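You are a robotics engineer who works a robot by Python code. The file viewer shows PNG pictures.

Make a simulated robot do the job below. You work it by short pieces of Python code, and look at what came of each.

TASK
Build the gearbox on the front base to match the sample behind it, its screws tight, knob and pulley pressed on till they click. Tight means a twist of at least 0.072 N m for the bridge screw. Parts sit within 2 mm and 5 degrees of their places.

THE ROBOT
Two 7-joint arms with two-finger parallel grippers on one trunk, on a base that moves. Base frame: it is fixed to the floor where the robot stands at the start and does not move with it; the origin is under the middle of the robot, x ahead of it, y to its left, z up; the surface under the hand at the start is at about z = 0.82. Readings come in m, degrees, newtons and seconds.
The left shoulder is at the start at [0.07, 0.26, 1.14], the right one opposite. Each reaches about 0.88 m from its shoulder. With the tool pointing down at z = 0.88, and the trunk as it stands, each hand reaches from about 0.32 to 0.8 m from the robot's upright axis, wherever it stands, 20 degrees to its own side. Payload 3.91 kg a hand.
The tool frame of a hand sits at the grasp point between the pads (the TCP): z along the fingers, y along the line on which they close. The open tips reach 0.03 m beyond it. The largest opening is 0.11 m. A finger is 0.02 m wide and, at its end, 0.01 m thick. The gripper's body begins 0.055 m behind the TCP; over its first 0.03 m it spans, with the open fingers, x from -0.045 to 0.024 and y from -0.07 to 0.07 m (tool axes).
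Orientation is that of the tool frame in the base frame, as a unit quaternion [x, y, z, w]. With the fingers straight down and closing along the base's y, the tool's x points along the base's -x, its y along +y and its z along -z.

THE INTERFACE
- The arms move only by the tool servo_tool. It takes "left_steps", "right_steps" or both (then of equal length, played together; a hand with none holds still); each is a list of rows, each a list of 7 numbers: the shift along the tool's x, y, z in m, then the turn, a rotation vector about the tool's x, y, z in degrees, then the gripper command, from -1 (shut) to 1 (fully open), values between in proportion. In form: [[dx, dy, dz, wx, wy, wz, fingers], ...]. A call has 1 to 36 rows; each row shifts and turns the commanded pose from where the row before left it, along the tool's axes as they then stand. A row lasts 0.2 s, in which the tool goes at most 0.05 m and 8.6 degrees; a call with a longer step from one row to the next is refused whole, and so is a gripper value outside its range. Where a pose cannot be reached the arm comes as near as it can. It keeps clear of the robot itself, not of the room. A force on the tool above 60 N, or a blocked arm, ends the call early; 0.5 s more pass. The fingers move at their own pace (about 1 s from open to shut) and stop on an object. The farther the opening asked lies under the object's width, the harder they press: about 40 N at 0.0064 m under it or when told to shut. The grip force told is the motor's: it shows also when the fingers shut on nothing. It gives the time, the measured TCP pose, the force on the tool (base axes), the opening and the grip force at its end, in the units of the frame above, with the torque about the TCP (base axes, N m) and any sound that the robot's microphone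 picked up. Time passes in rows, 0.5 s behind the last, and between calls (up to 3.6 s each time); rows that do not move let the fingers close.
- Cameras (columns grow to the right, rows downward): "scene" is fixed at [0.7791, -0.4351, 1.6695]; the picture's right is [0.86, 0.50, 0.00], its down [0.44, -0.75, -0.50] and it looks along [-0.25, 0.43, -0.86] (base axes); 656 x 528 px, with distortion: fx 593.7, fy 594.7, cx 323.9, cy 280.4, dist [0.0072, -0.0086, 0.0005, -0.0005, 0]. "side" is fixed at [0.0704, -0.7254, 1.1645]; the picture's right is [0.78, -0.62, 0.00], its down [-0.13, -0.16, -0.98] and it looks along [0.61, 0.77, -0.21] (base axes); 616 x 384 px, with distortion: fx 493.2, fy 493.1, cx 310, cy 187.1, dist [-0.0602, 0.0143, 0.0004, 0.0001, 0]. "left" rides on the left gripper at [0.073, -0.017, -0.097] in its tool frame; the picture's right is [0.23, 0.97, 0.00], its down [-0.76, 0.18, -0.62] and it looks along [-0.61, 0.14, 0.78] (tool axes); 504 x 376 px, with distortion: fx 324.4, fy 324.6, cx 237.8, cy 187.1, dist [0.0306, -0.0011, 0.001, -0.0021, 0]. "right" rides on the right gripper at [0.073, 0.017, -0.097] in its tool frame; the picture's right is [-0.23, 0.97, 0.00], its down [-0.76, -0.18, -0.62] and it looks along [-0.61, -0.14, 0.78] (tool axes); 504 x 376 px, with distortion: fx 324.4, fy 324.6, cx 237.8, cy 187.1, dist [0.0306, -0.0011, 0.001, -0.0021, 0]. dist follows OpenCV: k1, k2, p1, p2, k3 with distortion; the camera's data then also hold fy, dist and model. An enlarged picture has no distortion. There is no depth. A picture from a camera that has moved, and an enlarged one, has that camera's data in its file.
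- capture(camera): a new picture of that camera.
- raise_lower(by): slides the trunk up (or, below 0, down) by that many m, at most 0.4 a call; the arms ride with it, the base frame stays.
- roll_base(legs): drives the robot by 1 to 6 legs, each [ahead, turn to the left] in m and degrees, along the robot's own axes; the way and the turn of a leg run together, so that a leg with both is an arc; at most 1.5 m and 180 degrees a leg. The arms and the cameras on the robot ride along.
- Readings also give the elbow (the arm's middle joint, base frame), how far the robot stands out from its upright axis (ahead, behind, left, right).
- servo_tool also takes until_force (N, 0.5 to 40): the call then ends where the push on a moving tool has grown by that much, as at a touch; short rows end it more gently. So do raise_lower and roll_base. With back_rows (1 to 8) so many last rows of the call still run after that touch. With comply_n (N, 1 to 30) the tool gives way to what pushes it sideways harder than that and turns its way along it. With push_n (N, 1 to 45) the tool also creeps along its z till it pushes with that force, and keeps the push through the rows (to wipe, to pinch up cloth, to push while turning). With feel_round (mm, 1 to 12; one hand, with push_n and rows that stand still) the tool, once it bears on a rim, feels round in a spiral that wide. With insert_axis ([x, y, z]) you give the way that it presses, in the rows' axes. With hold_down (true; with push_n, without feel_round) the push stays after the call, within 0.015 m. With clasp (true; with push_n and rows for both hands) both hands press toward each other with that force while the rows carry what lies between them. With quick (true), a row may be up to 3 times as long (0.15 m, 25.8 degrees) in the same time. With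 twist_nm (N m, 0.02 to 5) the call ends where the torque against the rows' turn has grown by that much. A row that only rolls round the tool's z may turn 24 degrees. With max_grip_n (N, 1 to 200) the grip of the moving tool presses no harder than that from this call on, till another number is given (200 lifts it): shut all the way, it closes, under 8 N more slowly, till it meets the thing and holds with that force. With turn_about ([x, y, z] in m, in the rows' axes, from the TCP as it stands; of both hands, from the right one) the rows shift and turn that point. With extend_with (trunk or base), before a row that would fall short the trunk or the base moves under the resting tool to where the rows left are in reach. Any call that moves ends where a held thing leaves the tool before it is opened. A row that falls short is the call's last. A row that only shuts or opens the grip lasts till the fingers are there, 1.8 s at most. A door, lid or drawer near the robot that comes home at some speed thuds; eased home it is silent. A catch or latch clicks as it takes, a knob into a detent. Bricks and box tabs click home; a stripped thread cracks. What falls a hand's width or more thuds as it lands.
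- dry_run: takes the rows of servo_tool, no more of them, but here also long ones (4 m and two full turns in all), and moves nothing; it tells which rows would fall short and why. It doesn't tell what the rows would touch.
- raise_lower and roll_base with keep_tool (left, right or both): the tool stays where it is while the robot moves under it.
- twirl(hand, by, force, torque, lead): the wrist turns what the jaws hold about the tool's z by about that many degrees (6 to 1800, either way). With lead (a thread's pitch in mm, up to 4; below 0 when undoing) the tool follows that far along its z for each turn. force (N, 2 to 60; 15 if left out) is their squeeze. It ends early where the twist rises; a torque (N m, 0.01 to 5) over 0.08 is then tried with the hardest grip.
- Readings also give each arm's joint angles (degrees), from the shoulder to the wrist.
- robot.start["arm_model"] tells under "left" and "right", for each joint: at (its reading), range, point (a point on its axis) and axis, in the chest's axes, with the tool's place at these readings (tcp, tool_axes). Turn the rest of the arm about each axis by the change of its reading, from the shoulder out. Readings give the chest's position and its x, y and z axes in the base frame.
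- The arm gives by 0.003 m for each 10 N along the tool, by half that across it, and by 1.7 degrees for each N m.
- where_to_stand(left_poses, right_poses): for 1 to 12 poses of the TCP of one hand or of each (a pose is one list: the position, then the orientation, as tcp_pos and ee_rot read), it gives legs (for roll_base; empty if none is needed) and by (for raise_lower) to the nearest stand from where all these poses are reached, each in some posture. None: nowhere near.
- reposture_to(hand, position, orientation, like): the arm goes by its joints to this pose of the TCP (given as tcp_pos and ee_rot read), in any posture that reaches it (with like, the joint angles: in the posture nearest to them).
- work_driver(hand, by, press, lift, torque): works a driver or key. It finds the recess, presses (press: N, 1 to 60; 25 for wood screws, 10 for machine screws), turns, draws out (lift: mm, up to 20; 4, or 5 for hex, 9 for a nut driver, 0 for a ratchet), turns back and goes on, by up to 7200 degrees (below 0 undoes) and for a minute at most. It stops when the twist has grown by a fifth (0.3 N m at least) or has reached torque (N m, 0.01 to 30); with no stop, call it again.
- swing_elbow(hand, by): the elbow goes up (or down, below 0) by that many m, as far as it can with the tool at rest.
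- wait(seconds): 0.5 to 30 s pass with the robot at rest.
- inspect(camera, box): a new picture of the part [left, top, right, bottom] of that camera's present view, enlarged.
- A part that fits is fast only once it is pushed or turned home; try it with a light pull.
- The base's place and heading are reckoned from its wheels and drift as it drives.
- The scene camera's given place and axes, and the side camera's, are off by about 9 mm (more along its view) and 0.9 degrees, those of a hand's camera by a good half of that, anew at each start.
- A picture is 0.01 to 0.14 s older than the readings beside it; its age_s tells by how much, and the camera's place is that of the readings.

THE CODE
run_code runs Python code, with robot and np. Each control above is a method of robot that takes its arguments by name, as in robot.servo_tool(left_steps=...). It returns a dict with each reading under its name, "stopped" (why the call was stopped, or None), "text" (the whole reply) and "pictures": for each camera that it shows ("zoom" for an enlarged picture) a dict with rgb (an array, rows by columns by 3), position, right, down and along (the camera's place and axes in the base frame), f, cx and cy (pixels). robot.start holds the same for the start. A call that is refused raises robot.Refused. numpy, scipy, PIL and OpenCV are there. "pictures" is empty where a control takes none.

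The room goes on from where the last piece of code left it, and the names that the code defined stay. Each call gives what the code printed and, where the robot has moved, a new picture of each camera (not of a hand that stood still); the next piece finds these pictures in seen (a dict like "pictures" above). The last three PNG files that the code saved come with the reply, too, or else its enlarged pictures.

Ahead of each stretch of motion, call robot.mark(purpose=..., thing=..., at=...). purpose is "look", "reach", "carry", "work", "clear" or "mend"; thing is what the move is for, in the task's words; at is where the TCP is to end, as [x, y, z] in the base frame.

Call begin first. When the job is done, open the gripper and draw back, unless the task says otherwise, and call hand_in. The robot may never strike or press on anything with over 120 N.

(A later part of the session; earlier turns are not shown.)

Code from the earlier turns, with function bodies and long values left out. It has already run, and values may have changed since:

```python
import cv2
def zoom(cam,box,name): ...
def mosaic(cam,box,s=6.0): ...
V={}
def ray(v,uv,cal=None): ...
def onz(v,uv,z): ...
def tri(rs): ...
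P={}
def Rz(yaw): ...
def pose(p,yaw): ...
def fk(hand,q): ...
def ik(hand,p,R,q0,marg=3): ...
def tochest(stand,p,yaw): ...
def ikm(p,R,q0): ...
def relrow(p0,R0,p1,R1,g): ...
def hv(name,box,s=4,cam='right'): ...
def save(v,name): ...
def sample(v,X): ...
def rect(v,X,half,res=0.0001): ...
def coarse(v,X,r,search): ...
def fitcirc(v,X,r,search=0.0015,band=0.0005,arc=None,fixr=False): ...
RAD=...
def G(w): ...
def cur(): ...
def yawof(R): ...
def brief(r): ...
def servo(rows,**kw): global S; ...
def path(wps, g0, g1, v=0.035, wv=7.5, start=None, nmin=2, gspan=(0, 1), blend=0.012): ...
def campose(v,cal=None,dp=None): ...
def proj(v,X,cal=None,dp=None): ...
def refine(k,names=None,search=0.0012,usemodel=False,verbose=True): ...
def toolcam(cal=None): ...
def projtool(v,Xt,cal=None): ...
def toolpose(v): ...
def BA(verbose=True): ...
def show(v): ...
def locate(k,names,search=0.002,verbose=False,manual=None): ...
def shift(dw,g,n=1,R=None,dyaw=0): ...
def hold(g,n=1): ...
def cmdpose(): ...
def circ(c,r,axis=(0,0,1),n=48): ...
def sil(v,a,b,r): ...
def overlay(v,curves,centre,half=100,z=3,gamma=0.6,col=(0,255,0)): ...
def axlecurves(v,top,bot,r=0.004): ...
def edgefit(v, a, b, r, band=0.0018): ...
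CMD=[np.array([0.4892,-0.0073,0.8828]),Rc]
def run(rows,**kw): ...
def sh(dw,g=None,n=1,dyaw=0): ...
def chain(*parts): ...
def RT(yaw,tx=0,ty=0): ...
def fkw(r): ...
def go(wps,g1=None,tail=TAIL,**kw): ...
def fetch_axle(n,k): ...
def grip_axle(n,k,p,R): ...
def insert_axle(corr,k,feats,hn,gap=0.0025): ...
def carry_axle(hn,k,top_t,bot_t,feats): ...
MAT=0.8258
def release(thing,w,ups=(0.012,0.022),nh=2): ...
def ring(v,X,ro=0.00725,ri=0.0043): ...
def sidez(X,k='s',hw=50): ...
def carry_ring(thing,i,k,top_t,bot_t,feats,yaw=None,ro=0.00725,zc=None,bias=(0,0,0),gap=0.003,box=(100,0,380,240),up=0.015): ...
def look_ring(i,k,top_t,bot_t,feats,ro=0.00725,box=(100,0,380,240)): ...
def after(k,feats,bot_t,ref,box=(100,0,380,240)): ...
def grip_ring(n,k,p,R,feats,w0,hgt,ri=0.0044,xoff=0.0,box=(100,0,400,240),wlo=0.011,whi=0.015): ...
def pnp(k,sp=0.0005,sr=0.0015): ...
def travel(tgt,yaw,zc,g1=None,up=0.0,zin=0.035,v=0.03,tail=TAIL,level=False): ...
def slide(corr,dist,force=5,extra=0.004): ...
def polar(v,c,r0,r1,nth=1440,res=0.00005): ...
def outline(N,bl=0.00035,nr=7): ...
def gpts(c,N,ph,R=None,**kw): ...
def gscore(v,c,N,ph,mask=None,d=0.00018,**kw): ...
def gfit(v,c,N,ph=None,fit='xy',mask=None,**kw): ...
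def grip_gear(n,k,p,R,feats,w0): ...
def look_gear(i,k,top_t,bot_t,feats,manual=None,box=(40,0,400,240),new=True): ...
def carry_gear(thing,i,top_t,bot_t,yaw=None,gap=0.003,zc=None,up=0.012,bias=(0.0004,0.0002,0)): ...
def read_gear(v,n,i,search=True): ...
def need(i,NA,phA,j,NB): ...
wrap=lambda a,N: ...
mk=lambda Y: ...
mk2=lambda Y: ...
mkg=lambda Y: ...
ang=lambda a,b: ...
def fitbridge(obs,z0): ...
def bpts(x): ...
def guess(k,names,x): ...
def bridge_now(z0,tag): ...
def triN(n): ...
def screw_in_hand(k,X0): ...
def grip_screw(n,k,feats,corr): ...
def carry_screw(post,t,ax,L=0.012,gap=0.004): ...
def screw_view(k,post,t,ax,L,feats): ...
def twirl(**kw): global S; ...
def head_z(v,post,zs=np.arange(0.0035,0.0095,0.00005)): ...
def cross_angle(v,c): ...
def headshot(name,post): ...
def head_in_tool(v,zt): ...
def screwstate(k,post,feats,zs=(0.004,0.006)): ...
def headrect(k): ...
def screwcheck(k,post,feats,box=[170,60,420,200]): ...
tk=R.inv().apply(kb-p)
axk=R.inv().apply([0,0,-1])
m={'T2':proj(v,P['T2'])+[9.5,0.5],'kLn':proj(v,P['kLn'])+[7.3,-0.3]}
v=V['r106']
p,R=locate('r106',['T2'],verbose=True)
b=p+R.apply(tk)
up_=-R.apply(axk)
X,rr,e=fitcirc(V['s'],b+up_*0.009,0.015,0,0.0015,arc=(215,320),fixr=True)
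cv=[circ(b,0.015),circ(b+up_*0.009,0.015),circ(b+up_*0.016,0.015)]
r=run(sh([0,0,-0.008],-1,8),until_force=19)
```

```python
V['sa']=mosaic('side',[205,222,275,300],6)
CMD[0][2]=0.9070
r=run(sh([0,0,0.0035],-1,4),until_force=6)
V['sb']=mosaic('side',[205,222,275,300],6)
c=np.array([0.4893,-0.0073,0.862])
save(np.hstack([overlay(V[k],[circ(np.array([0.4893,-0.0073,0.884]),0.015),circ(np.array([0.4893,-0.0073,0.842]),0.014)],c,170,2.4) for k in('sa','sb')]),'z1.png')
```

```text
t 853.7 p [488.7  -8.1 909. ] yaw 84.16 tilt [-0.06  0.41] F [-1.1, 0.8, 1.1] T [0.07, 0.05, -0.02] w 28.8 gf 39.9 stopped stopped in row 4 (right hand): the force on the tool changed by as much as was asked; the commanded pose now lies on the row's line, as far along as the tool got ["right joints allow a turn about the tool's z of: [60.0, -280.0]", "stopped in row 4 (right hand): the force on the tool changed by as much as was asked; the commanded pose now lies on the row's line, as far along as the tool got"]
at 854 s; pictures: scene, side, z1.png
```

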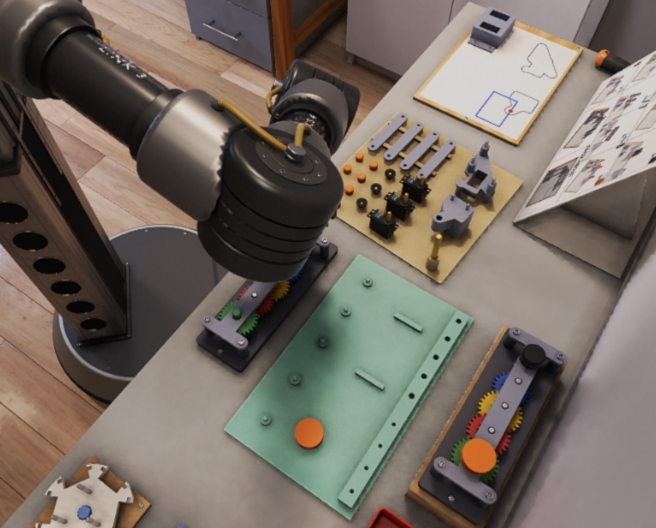

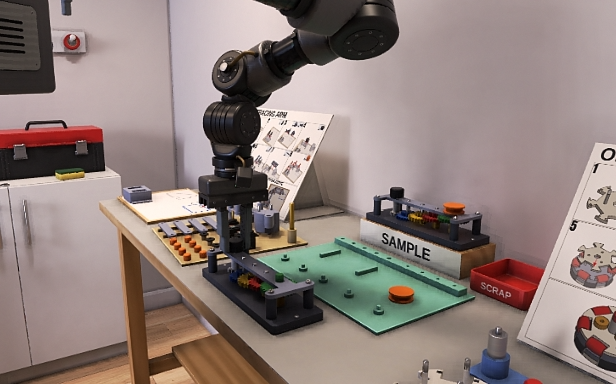

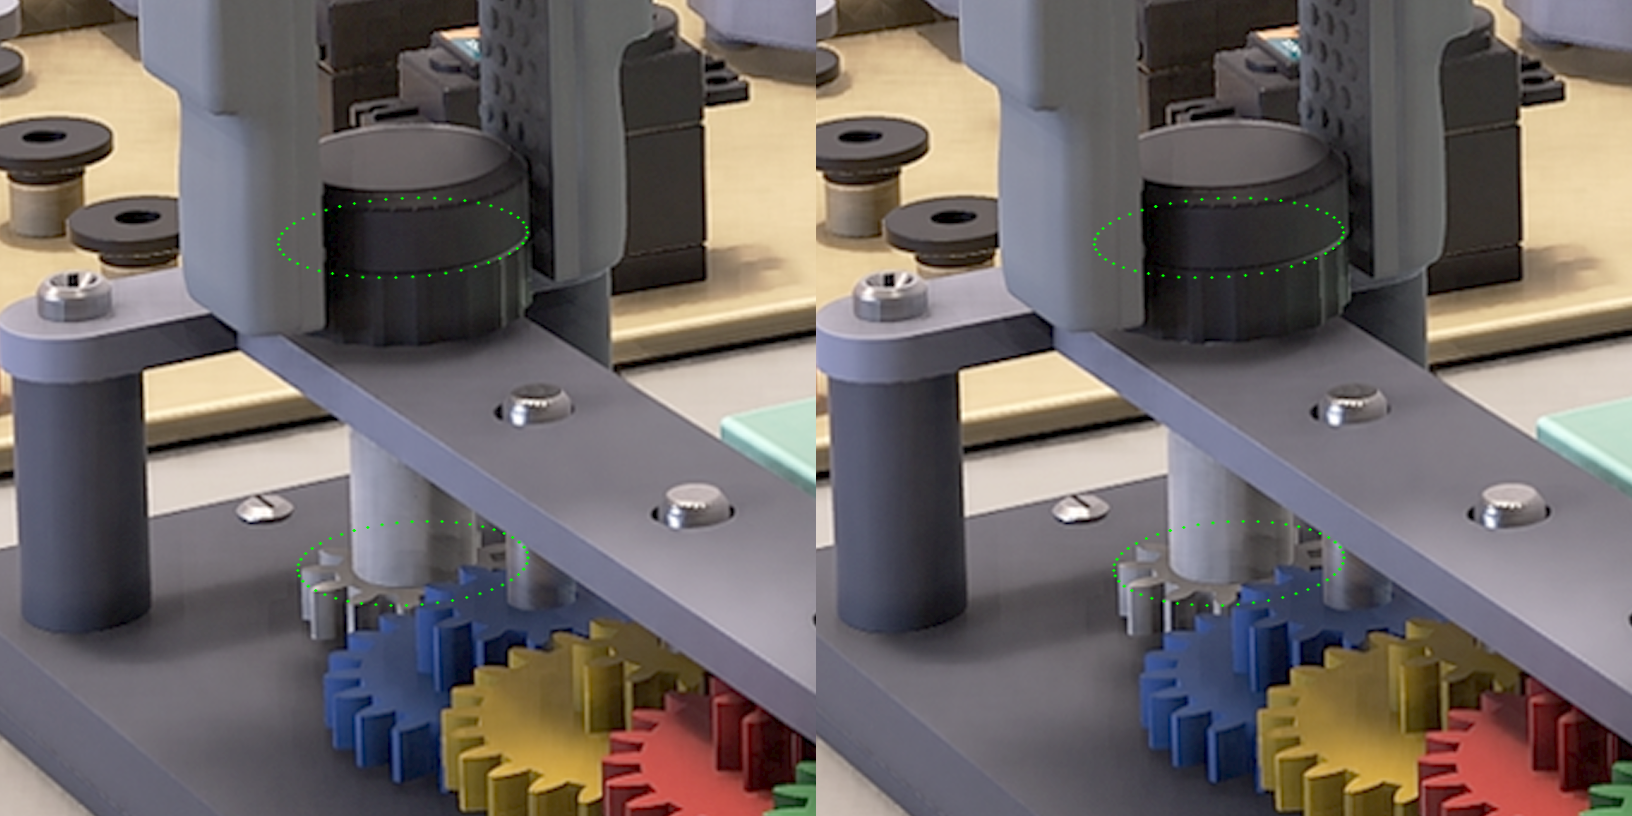

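```python
CMD[0]=np.array([0.4888,-0.0078,0.9085])
robot.mark(purpose='clear',thing='knob',at=[0.4888,-0.0078,0.938])
run(sh([0,0,-0.0004],G(0.04))+hold(G(0.04),1)+sh([0,0,0.012],G(0.041))+sh([0,0,0.018],G(0.043)))
x,y=P['pulley'][:2]
robot.mark(purpose='reach',thing='pulley',at=[float(x),float(y),0.857])
run(travel([x,y,0.8595],84.3,0.942,G(0.053),zin=0.035,level=True))
hv('r107',[140,60,330,240],4); p,R=locate('r107',['pulley'],verbose=True)
print(np.round((P['pulley']-p)*1000,2),CMD[0])
save(overlay(V['r107'],[circ(P['pulley'],0.02),circ(P['pulley']-[0,0,0.0143],0.02)],P['pulley'],380,1.2),'z1.png')
```

```text
t 855.4 p [490.   -8.4 936.5] yaw 84.16 tilt [-0.06  0.41] F [-1.5, 0.0, -0.1] T [0.02, 0.02, -0.03] w 43.0 gf 0.0 stopped None ["right joints allow a turn about the tool's z of: [50.0, -290.0]"]
t 859.7 p [ 646.2 -255.   858.5] yaw 84.16 tilt [0.02 0.32] F [-0.2, 0.1, 0.4] T [0.01, 0.02, 0.0] w 53.0 gf 0.1 stopped None ["right joints allow a turn about the tool's z of: [120.0, -230.0]"]
r107 pulley:ok d[ 0.9  -0.71] r19.81 e0.023
r107 {'pulley': 0.1}
tool [ 645.54 -254.81  858.88] yaw 84.11 tilt [-0.09  0.37] reading [ 646.2 -255.   858.5]
[ 4.600e-01  1.000e-02 -1.878e+01] [ 0.646  -0.2548  0.8595]
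at 860 s; pictures: scene, right, side, z1.png
```

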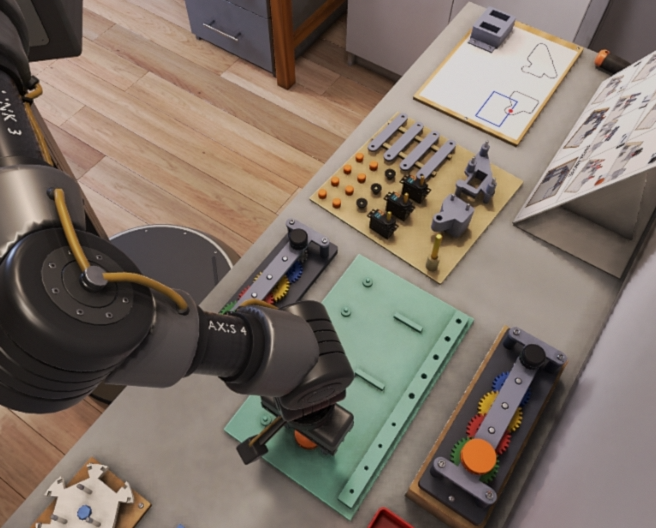

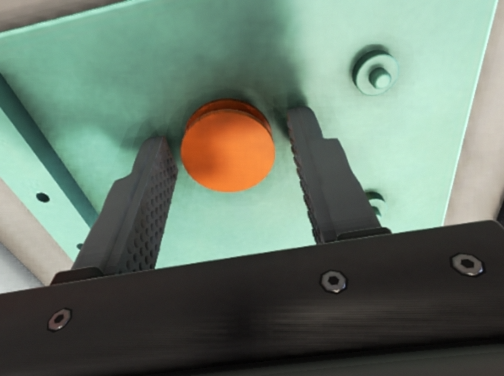

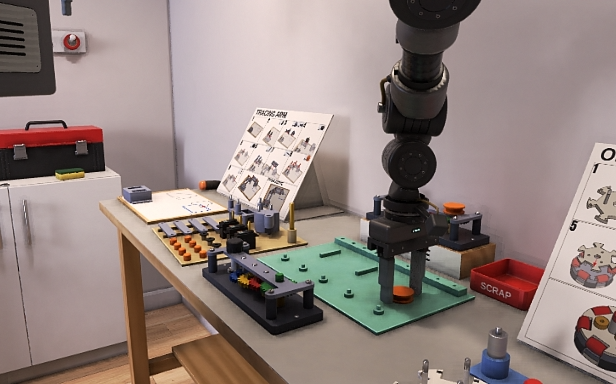

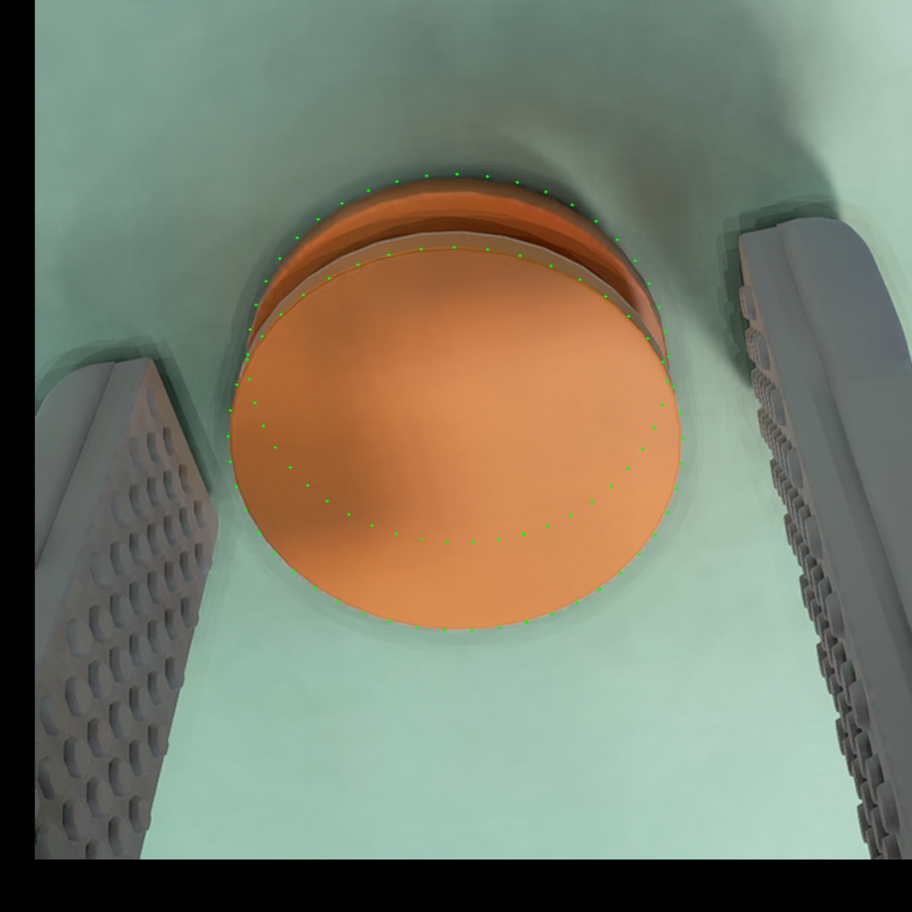

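```python
run(sh([0.0004,0.0,-0.0023],G(0.046))+hold(-1,2))
hv('r108',[140,60,330,240],4); p,R=locate('r108',['pulley'],verbose=True)
X,rr,e=fitcirc(V['r108'],P['pulley'],0.0199,0,0.0007); print(np.round(X*1000,2),rr,e)
V['sd108']=mosaic('side',[260,262,326,310],6)
print('green stub edges',np.round(edgefit(V['sd108'],P['stubG']-[0,0,0.006],P['stubG']-[0,0,0.002],0.0062,0.001)[0]*1000,2))
pb=X.copy(); pb[2]=MAT; tp=R.inv().apply(pb-p); axp=R.inv().apply([0,0,-1]); print(np.round(tp*1000,2),axp,CMD[0])
sidez(P['pulley'])
cv=[circ(X,0.0199),circ(pb,0.0199)]
save(np.hstack([overlay(V['r108'],cv,X,291.7,1.2),overlay(V['s'],cv,X,140,2.5)]),'z1.png')
```

```text
t 860.7 p [ 644.8 -255.1  856.3] yaw 84.16 tilt [0.02 0.32] F [0.5, 0.4, 0.2] T [-0.03, -0.02, -0.01] w 38.7 gf 39.9 stopped None ["right joints allow a turn about the tool's z of: [120.0, -230.0]"]
r108 pulley:ok d[-0.11 -0.6 ] r19.92 e0.038
r108 {'pulley': 0.1}
tool [ 645.79 -255.68  857.35] yaw 84.10 tilt [0.08 0.2 ] reading [ 644.8 -255.1  856.3]
[ 646.01 -254.81  840.1 ] 0.019960136132284288 0.03541558924984034
green stub edges [-0.23 -0.25]
[-0.78 -0.09 31.55] [0.00363586 0.00106242 0.99999283] [ 0.6464 -0.2548  0.8572]
at 861 s; pictures: scene, right, side, z1.png
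```

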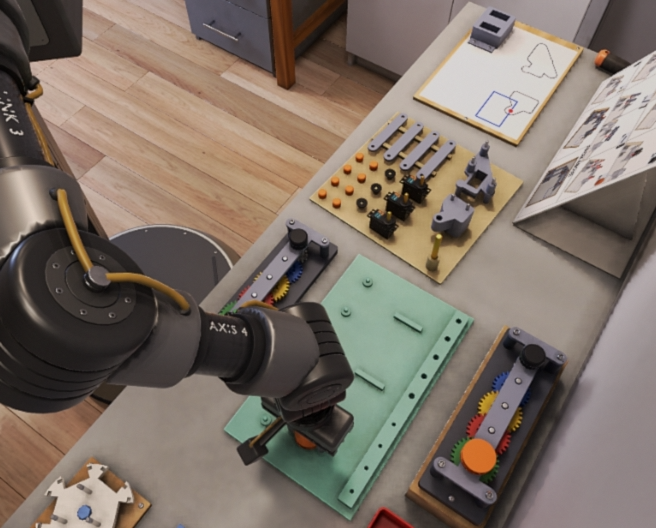

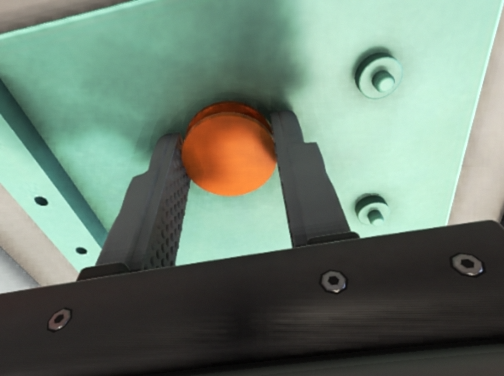

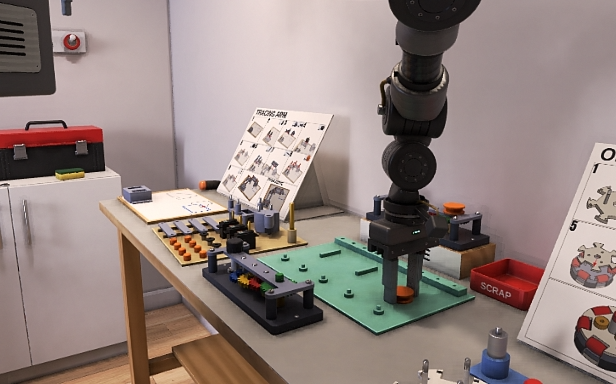

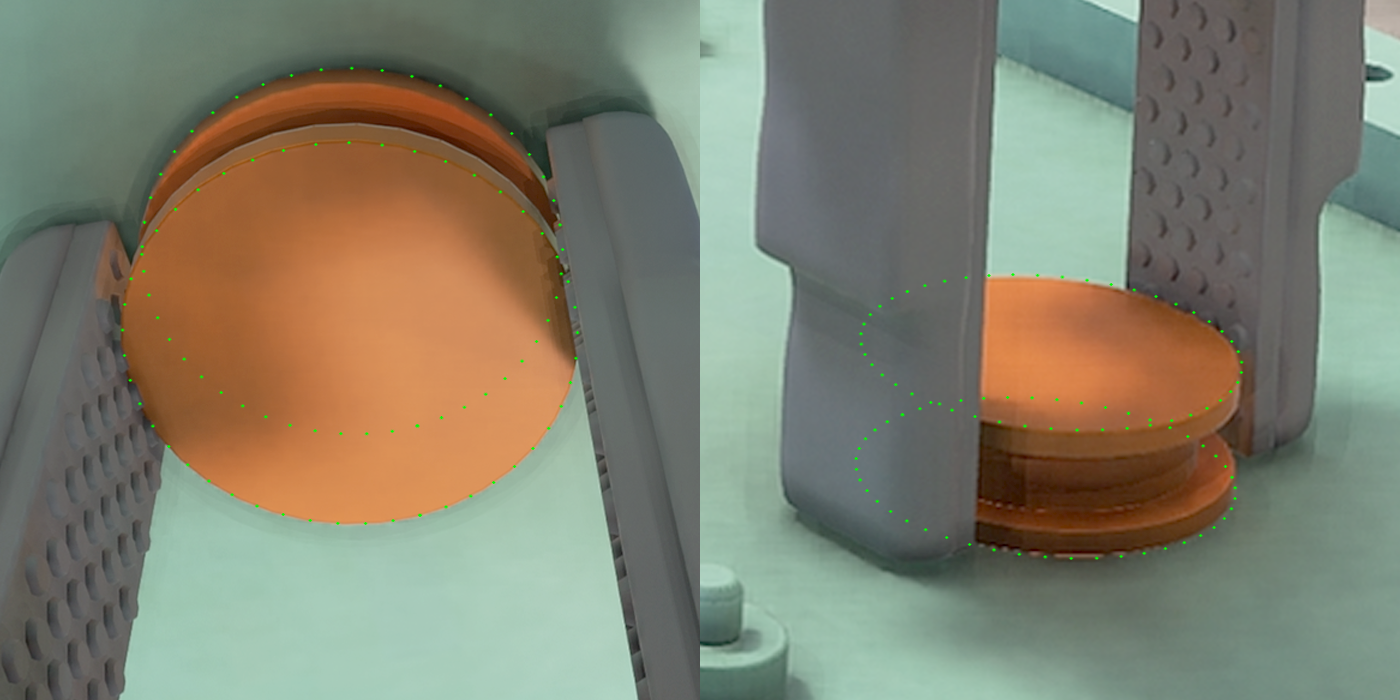

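```python
P['stubG'][:2]+=[-0.00015,0.0001]
CMD[0]=(CMD[0]+p)/2
Ra=cur()[1]; T=P['stubG']+[0,0,0.004]; h=T-Ra.apply(tp)
robot.mark(purpose='carry',thing='pulley',at=[float(h[0]),float(h[1]),0.907])
run(travel(h,None,0.945,up=0.03,zin=0.022))
hv('r109',[130,0,340,220],5); sidez(P['stubG']+[0,0,0.008])
p,R=locate('r109',['kRf','kRn'],search=0.003,verbose=True)
b=p+R.apply(tp); up_=-R.apply(axp); print('pulley bottom - stub top',np.round((b-P['stubG'])*1000,2),'cmd-p',np.round((CMD[0]-p)*1000,2))
for k in('r109','s'):
    X,rr,e=fitcirc(V[k],b+up_*0.0143,0.0199,0,0.001,arc=None if k!='s' else (260,440)); print(k,np.round((X-b-up_*0.0143)*1000,2),round(rr*1000,2),round(e,3))
cv=[circ(b,0.0199),circ(b+up_*0.0143,0.0199),circ(P['kRf'],0.00363),circ(P['kRn'],0.00363)]
save(np.hstack([overlay(V['r109'],cv,b,400,1.0),overlay(V['s'],cv+sil(V['s'],P['stubG']-[0,0,0.01],P['stubG']-[0,0,0.002],0.0062),b,160,2.5)]),'z1.png')
```

```text
t 864.7 p [ 472.9 -163.5  919.3] yaw 84.16 tilt [-0.07  0.25] F [0.3, -0.5, 1.0] T [-0.01, -0.03, -0.01] w 38.7 gf 39.8 stopped None ["right joints allow a turn about the tool's z of: [70.0, -260.0]"]
r109 kRf:BAD d[-0.61  1.31] r3.54 e0.115; kRn:ok d[-0.57  0.67] r3.61 e0.001
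r109 {'kRn': 0.1}
tool [ 473.18 -162.59  918.98] yaw 84.20 tilt [0.04 0.22] reading [ 472.9 -163.5  919.3]
pulley bottom - stub top [0.12 0.5  3.43] cmd-p [-0.11 -0.56  0.57]
r109 [ 0.01 -0.05  0.  ] 20.02 0.046
s [ 0.11 -0.11  0.  ] 19.75 0.05
at 865 s; pictures: scene, right, side, z1.png
```

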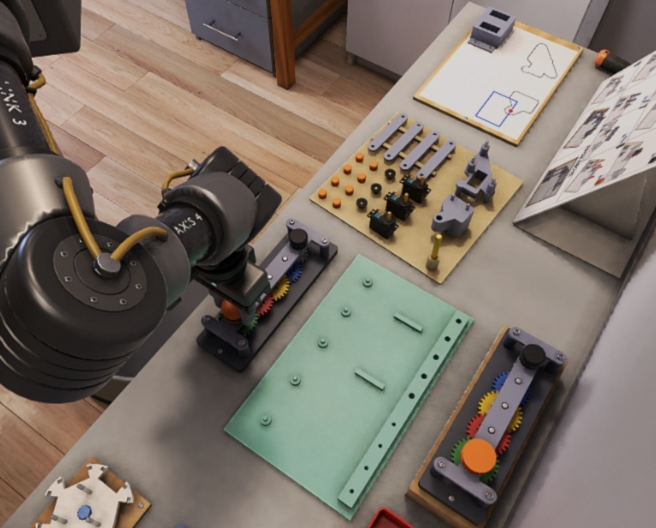

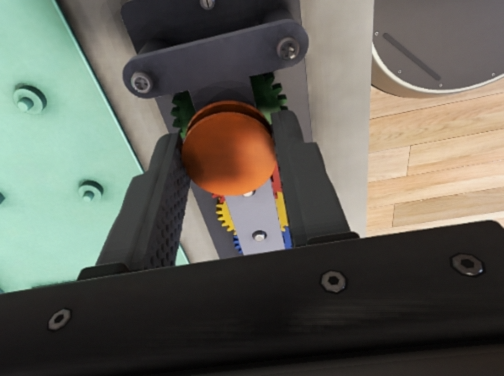

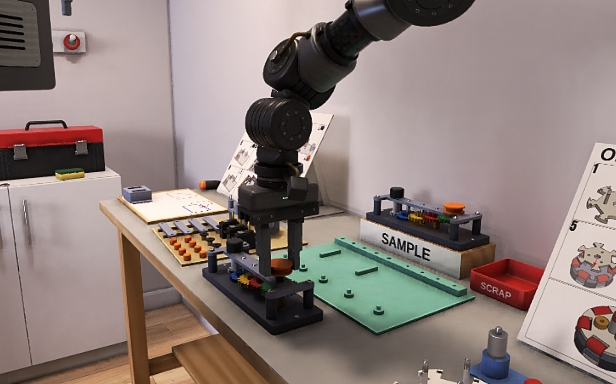

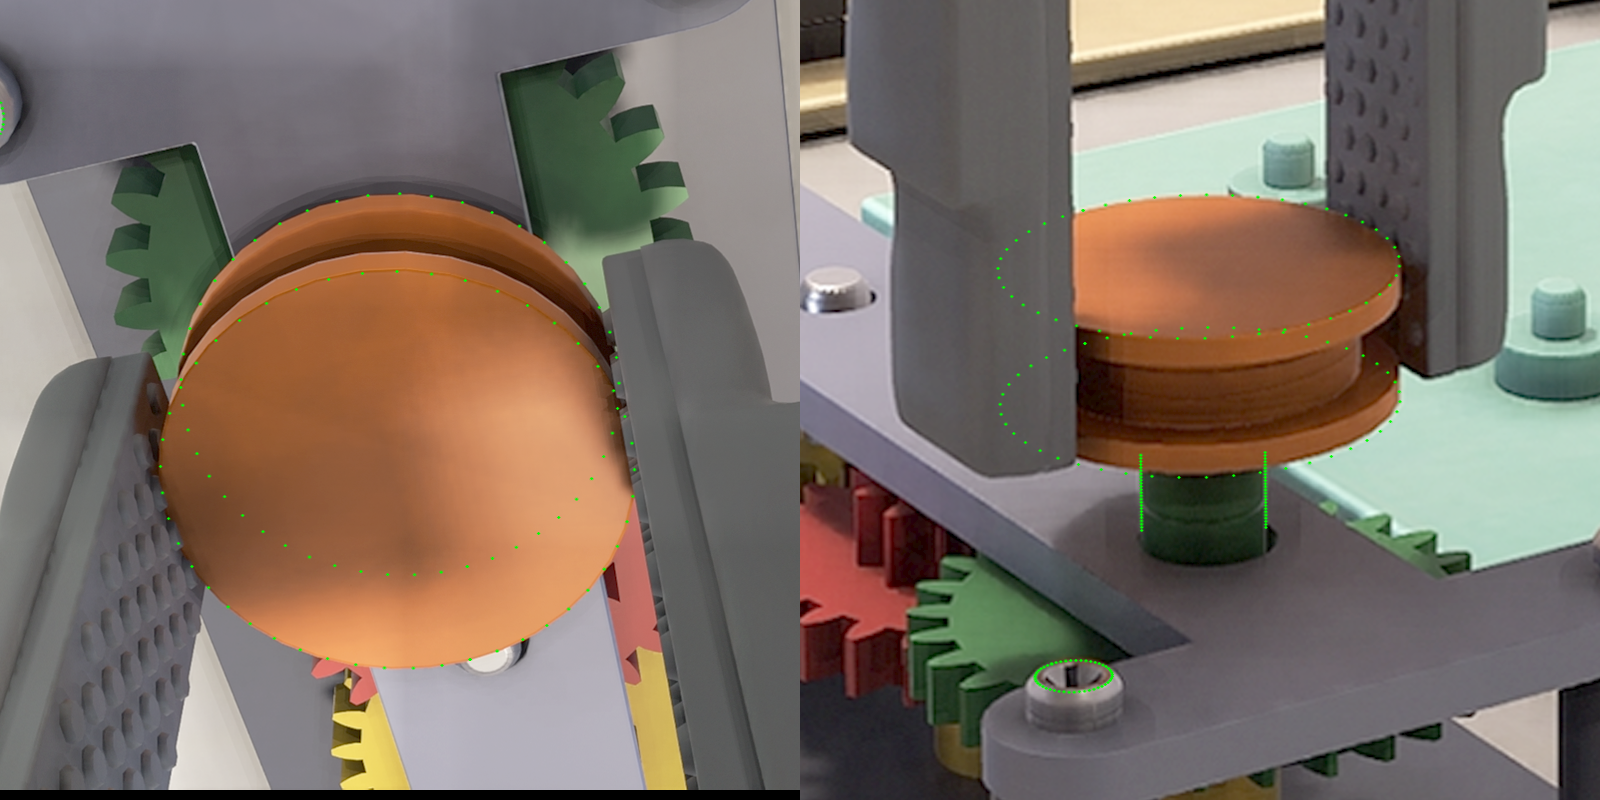

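```python
r=run(sh([-0.0001,-0.0003,-0.002],-1,1)+sh([0,0,-0.0105],-1,9),until_force=5)
z=cur()[0][2]
if z<0.9105:
    robot.mark(purpose='work',thing='pulley',at=[0.4733,-0.1628,0.9065])
    r=run(sh([0,0,-0.008],-1,8),until_force=19)
V['sa']=mosaic('side',[245,250,320,315],6)
hv('r110',[110,20,340,220],5); p,R=locate('r110',['kRf','kRn'],search=0.003,verbose=True)
b=p+R.apply(tp); up_=-R.apply(axp); print('pulley bottom - stub top',np.round((b-P['stubG'])*1000,2),'cmd-p',np.round((CMD[0]-p)*1000,2))
cv=[circ(b,0.0199),circ(b+up_*0.0143,0.0199),circ(P['kRf'],0.00363),circ(P['kRn'],0.00363)]
save(np.hstack([overlay(V['r110'],cv,b,400,1.0),overlay(V['sa'],cv,b,160,2.5)]),'z1.png')
```

```text
t 867.1 p [ 471.3 -162.7  906.1] yaw 84.16 tilt [0.02 0.32] F [-0.2, 0.1, 2.7] T [0.03, -0.03, 0.0] w 38.7 gf 39.7 stopped None ["right joints allow a turn about the tool's z of: [80.0, -260.0]"]
t 869.2 p [ 472.9 -163.2  905.6] yaw 84.25 tilt [0.41 0.06] F [1.0, 0.0, 0.6] T [-0.02, 0.0, 0.01] w 38.7 gf 40.3 stopped stopped in row 8 (right hand): the force on the tool changed by as much as was asked; the commanded pose now lies on the row's line, as far along as the tool got ["right joints allow a turn about the tool's z of: [80.0, -260.0]", 'heard: snap', "stopped in row 8 (right hand): the force on the tool changed by as much as was asked; the commanded pose now lies on the row's line, as far along as the tool got"]
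r110 kRf:BAD d[-0.06  1.56] r3.40 e0.115; kRn:ok d[-0.46  1.4 ] r3.49 e0.071
r110 {'kRn': 0.1}
tool [ 474.2  -162.43  904.79] yaw 84.05 tilt [ 0.35 -0.1 ] reading [ 472.9 -163.2  905.6]
pulley bottom - stub top [  1.31   0.48 -10.77] cmd-p [-1.23 -1.02  0.81]
at 869 s; pictures: scene, right, side, z1.png
```

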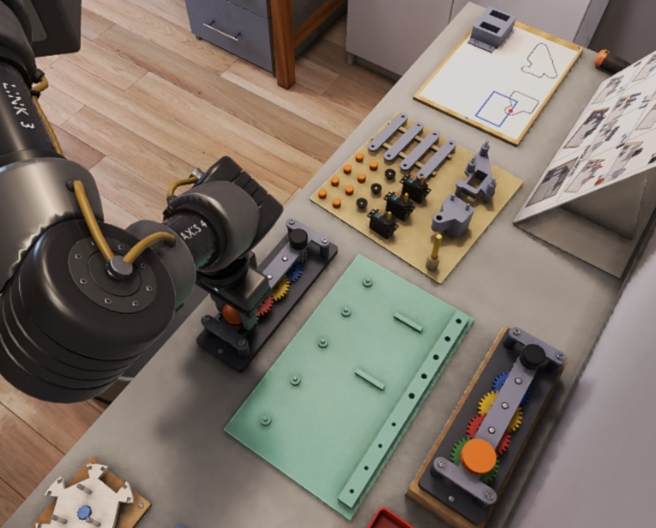

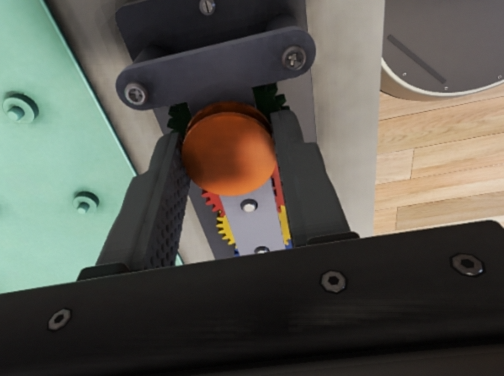

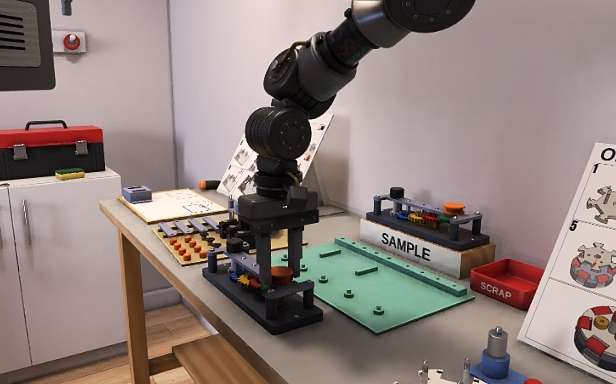

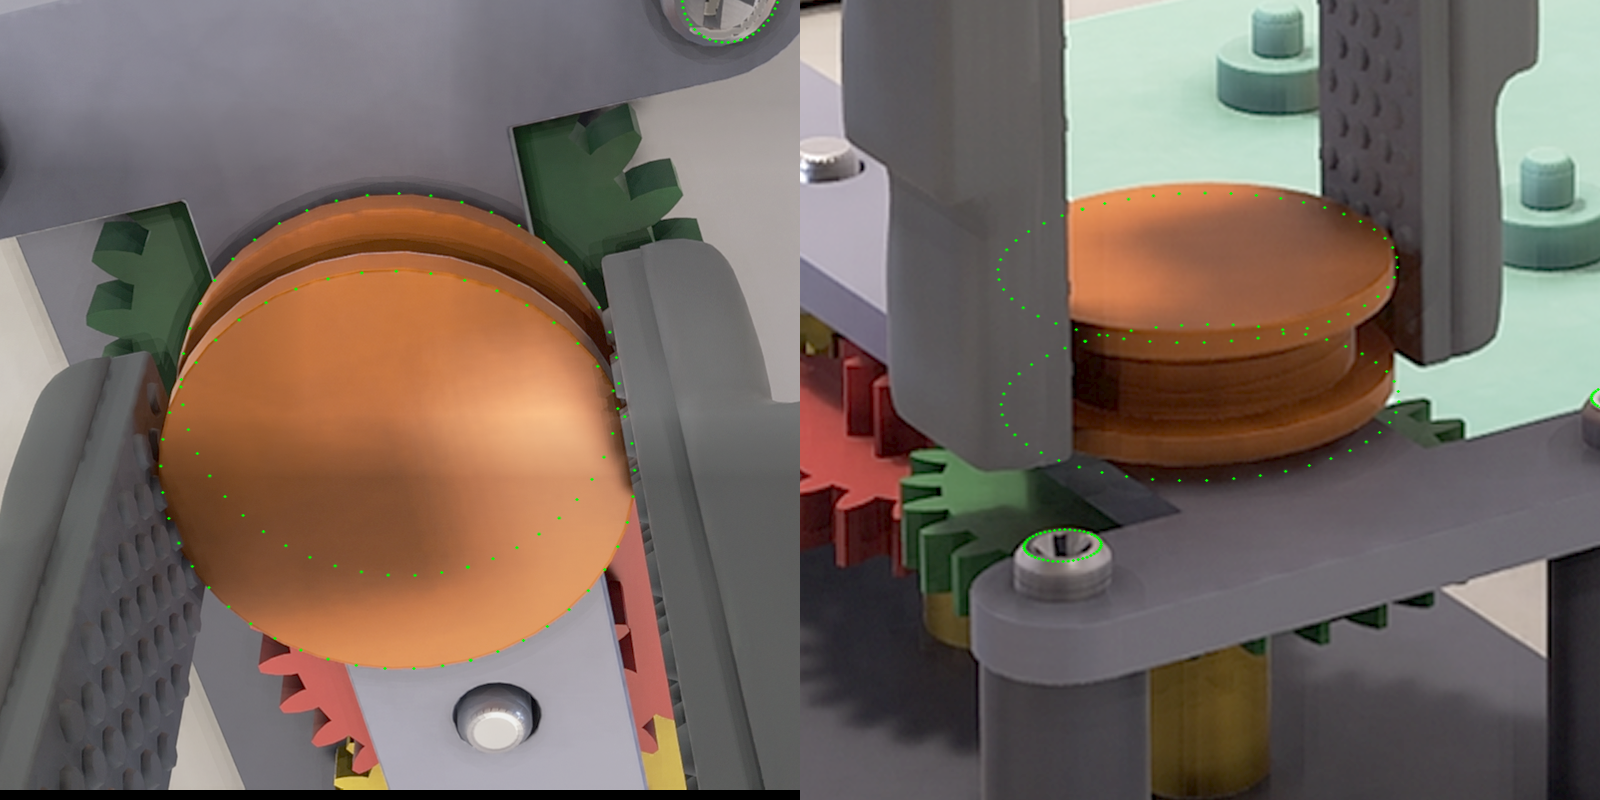

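```python
CMD[0][2]=0.9060
r=run(sh([0,0,0.004],-1,4),until_force=4)
V['sb']=mosaic('side',[245,250,320,315],6)
c=np.array([0.4733,-0.1622,0.872])
save(np.hstack([overlay(V[k],[circ(np.array([0.4733,-0.1622,0.889]),0.0199)],c,170,2.4) for k in('sa','sb')]),'z1.png')
```

```text
t 870.5 p [ 472.  -162.7  905.9] yaw 84.08 tilt [-0.23  0.26] F [-0.2, 0.5, -0.5] T [0.01, 0.03, 0.03] w 38.7 gf 40.2 stopped stopped in row 4 (right hand): the force on the tool changed by as much as was asked; the commanded pose now lies on the row's line, as far along as the tool got ["right joints allow a turn about the tool's z of: [80.0, -260.0]", "stopped in row 4 (right hand): the force on the tool changed by as much as was asked; the commanded pose now lies on the row's line, as far along as the tool got"]
at 870 s; pictures: scene, side, z1.png
```

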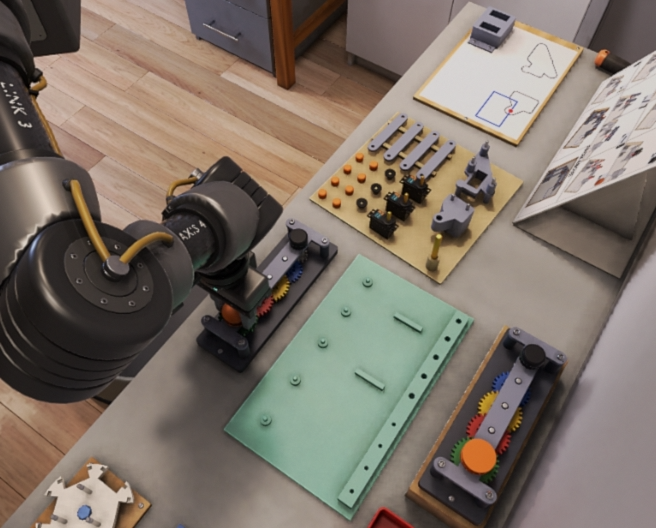

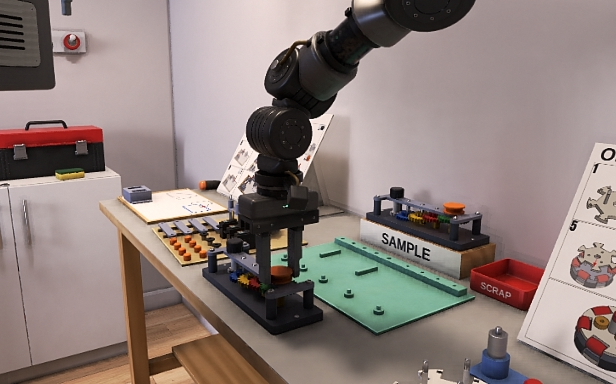

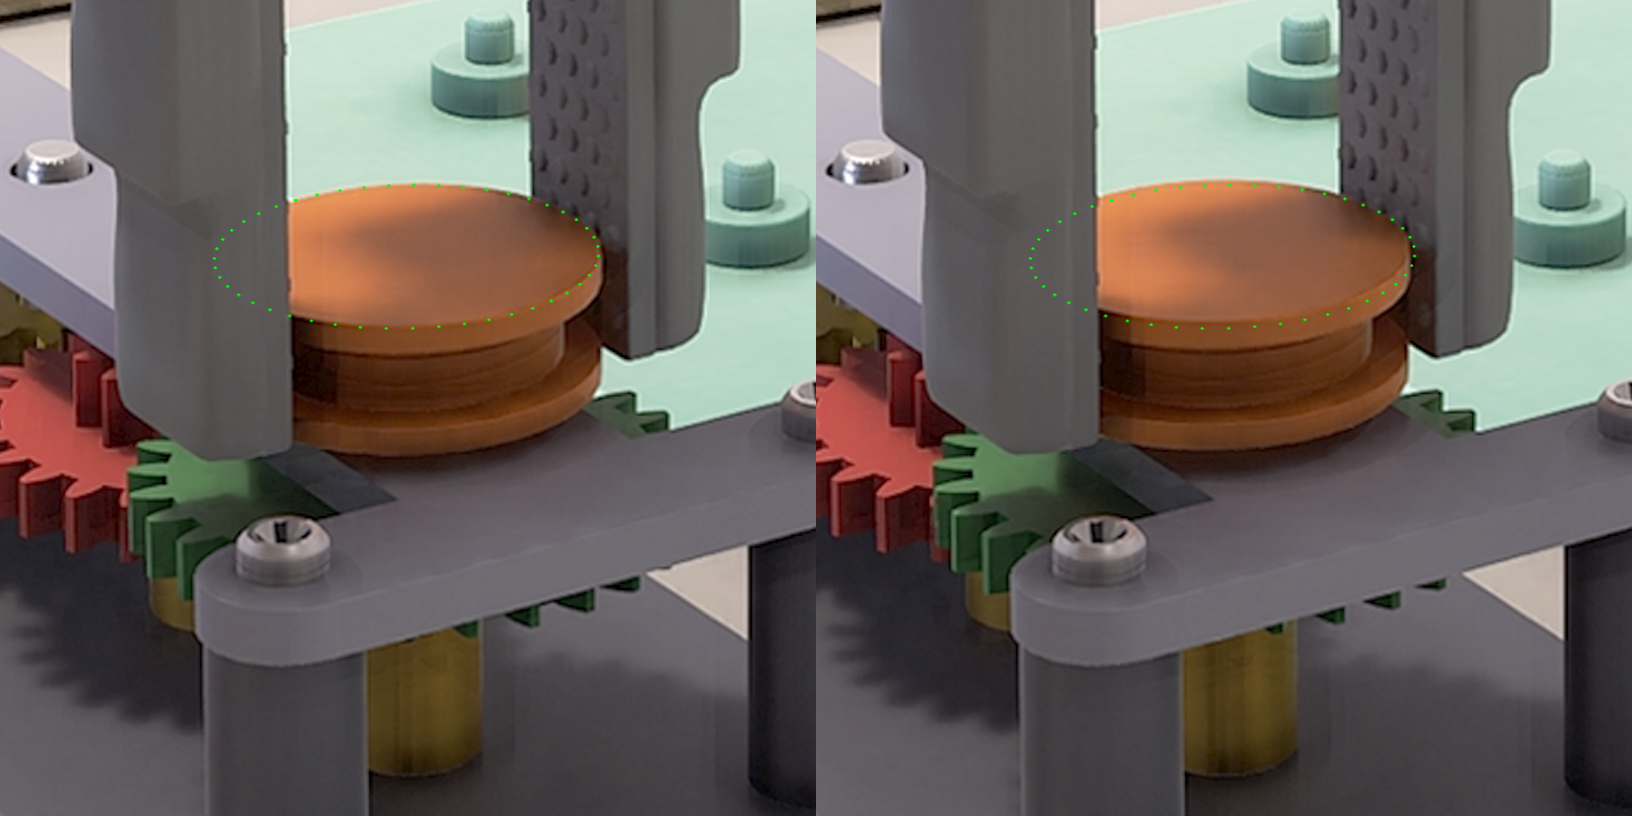

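```python
CMD[0]=np.array([0.4728,-0.1629,0.9063])
end=np.array([0.41,-0.24,1.05])
robot.mark(purpose='clear',thing='pulley',at=[float(v) for v in end])
rows=sh([0,0,-0.0003],G(0.05))+hold(G(0.05),1)+sh([0,0,0.012],G(0.052))+sh([0,0,0.02],G(0.056))
d=end-(CMD[0]+[0,0,0.0317]); fr=[(0.08,0.25),(0.2,0.25),(0.27,0.22),(0.25,0.16),(0.15,0.09),(0.05,0.03)]
for i,(a,b_) in enumerate(fr): rows+=sh([d[0]*a,d[1]*a,d[2]*b_],min(1,G(0.056)+(i+1)*0.25))
print(robot.dry_run(right_steps=rows)['text'][:200])
run(rows)
V['fa']=mosaic('side',[196,226,330,338],6); V['fb']=mosaic('side',[360,180,500,256],6)
V['fc']=mosaic('scene',[190,212,345,378],5); V['fd']=mosaic('scene',[410,320,572,528],5)
def fit_h(im,h): return cv2.resize(im,(int(im.shape[1]*h/im.shape[0]),h),interpolation=cv2.INTER_AREA)
gm=lambda im:(255*(im/255.)**0.7).astype(np.uint8)
save(np.hstack([gm(fit_h(V['fa']['rgb'],620)),gm(fit_h(V['fb']['rgb'],620))]),'z1.png')
save(np.hstack([gm(fit_h(V['fc']['rgb'],900)),gm(fit_h(V['fd']['rgb'],900))]),'z2.png')
```

```text
right hand would fall short: row 6, 7, 8, 9, 10 (row 6: joint 4 at its end (1 is at the shoulder); short by 0.01 m and 0.0 degrees; the last pose is in reach with the trunk moved by -0.3 m; with exten
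t 872.4 p [ 458.5 -178.4  986.1] yaw 84.16 tilt [0.18 0.32] F [-0.3, 0.4, 1.0] T [-0.03, -0.02, -0.01] w 83.3 gf 0.2 stopped None ['right hand out of reach, approached as far as the arm can: row 6 (row 6: joint 4 at its end (1 is at the shoulder); short by 0.012 m and 0.0 degrees)', "right joints allow a turn about the tool's z of: [70.0, -270.0]"]
at 872 s; pictures: scene, right, side, z1.png, z2.png
```

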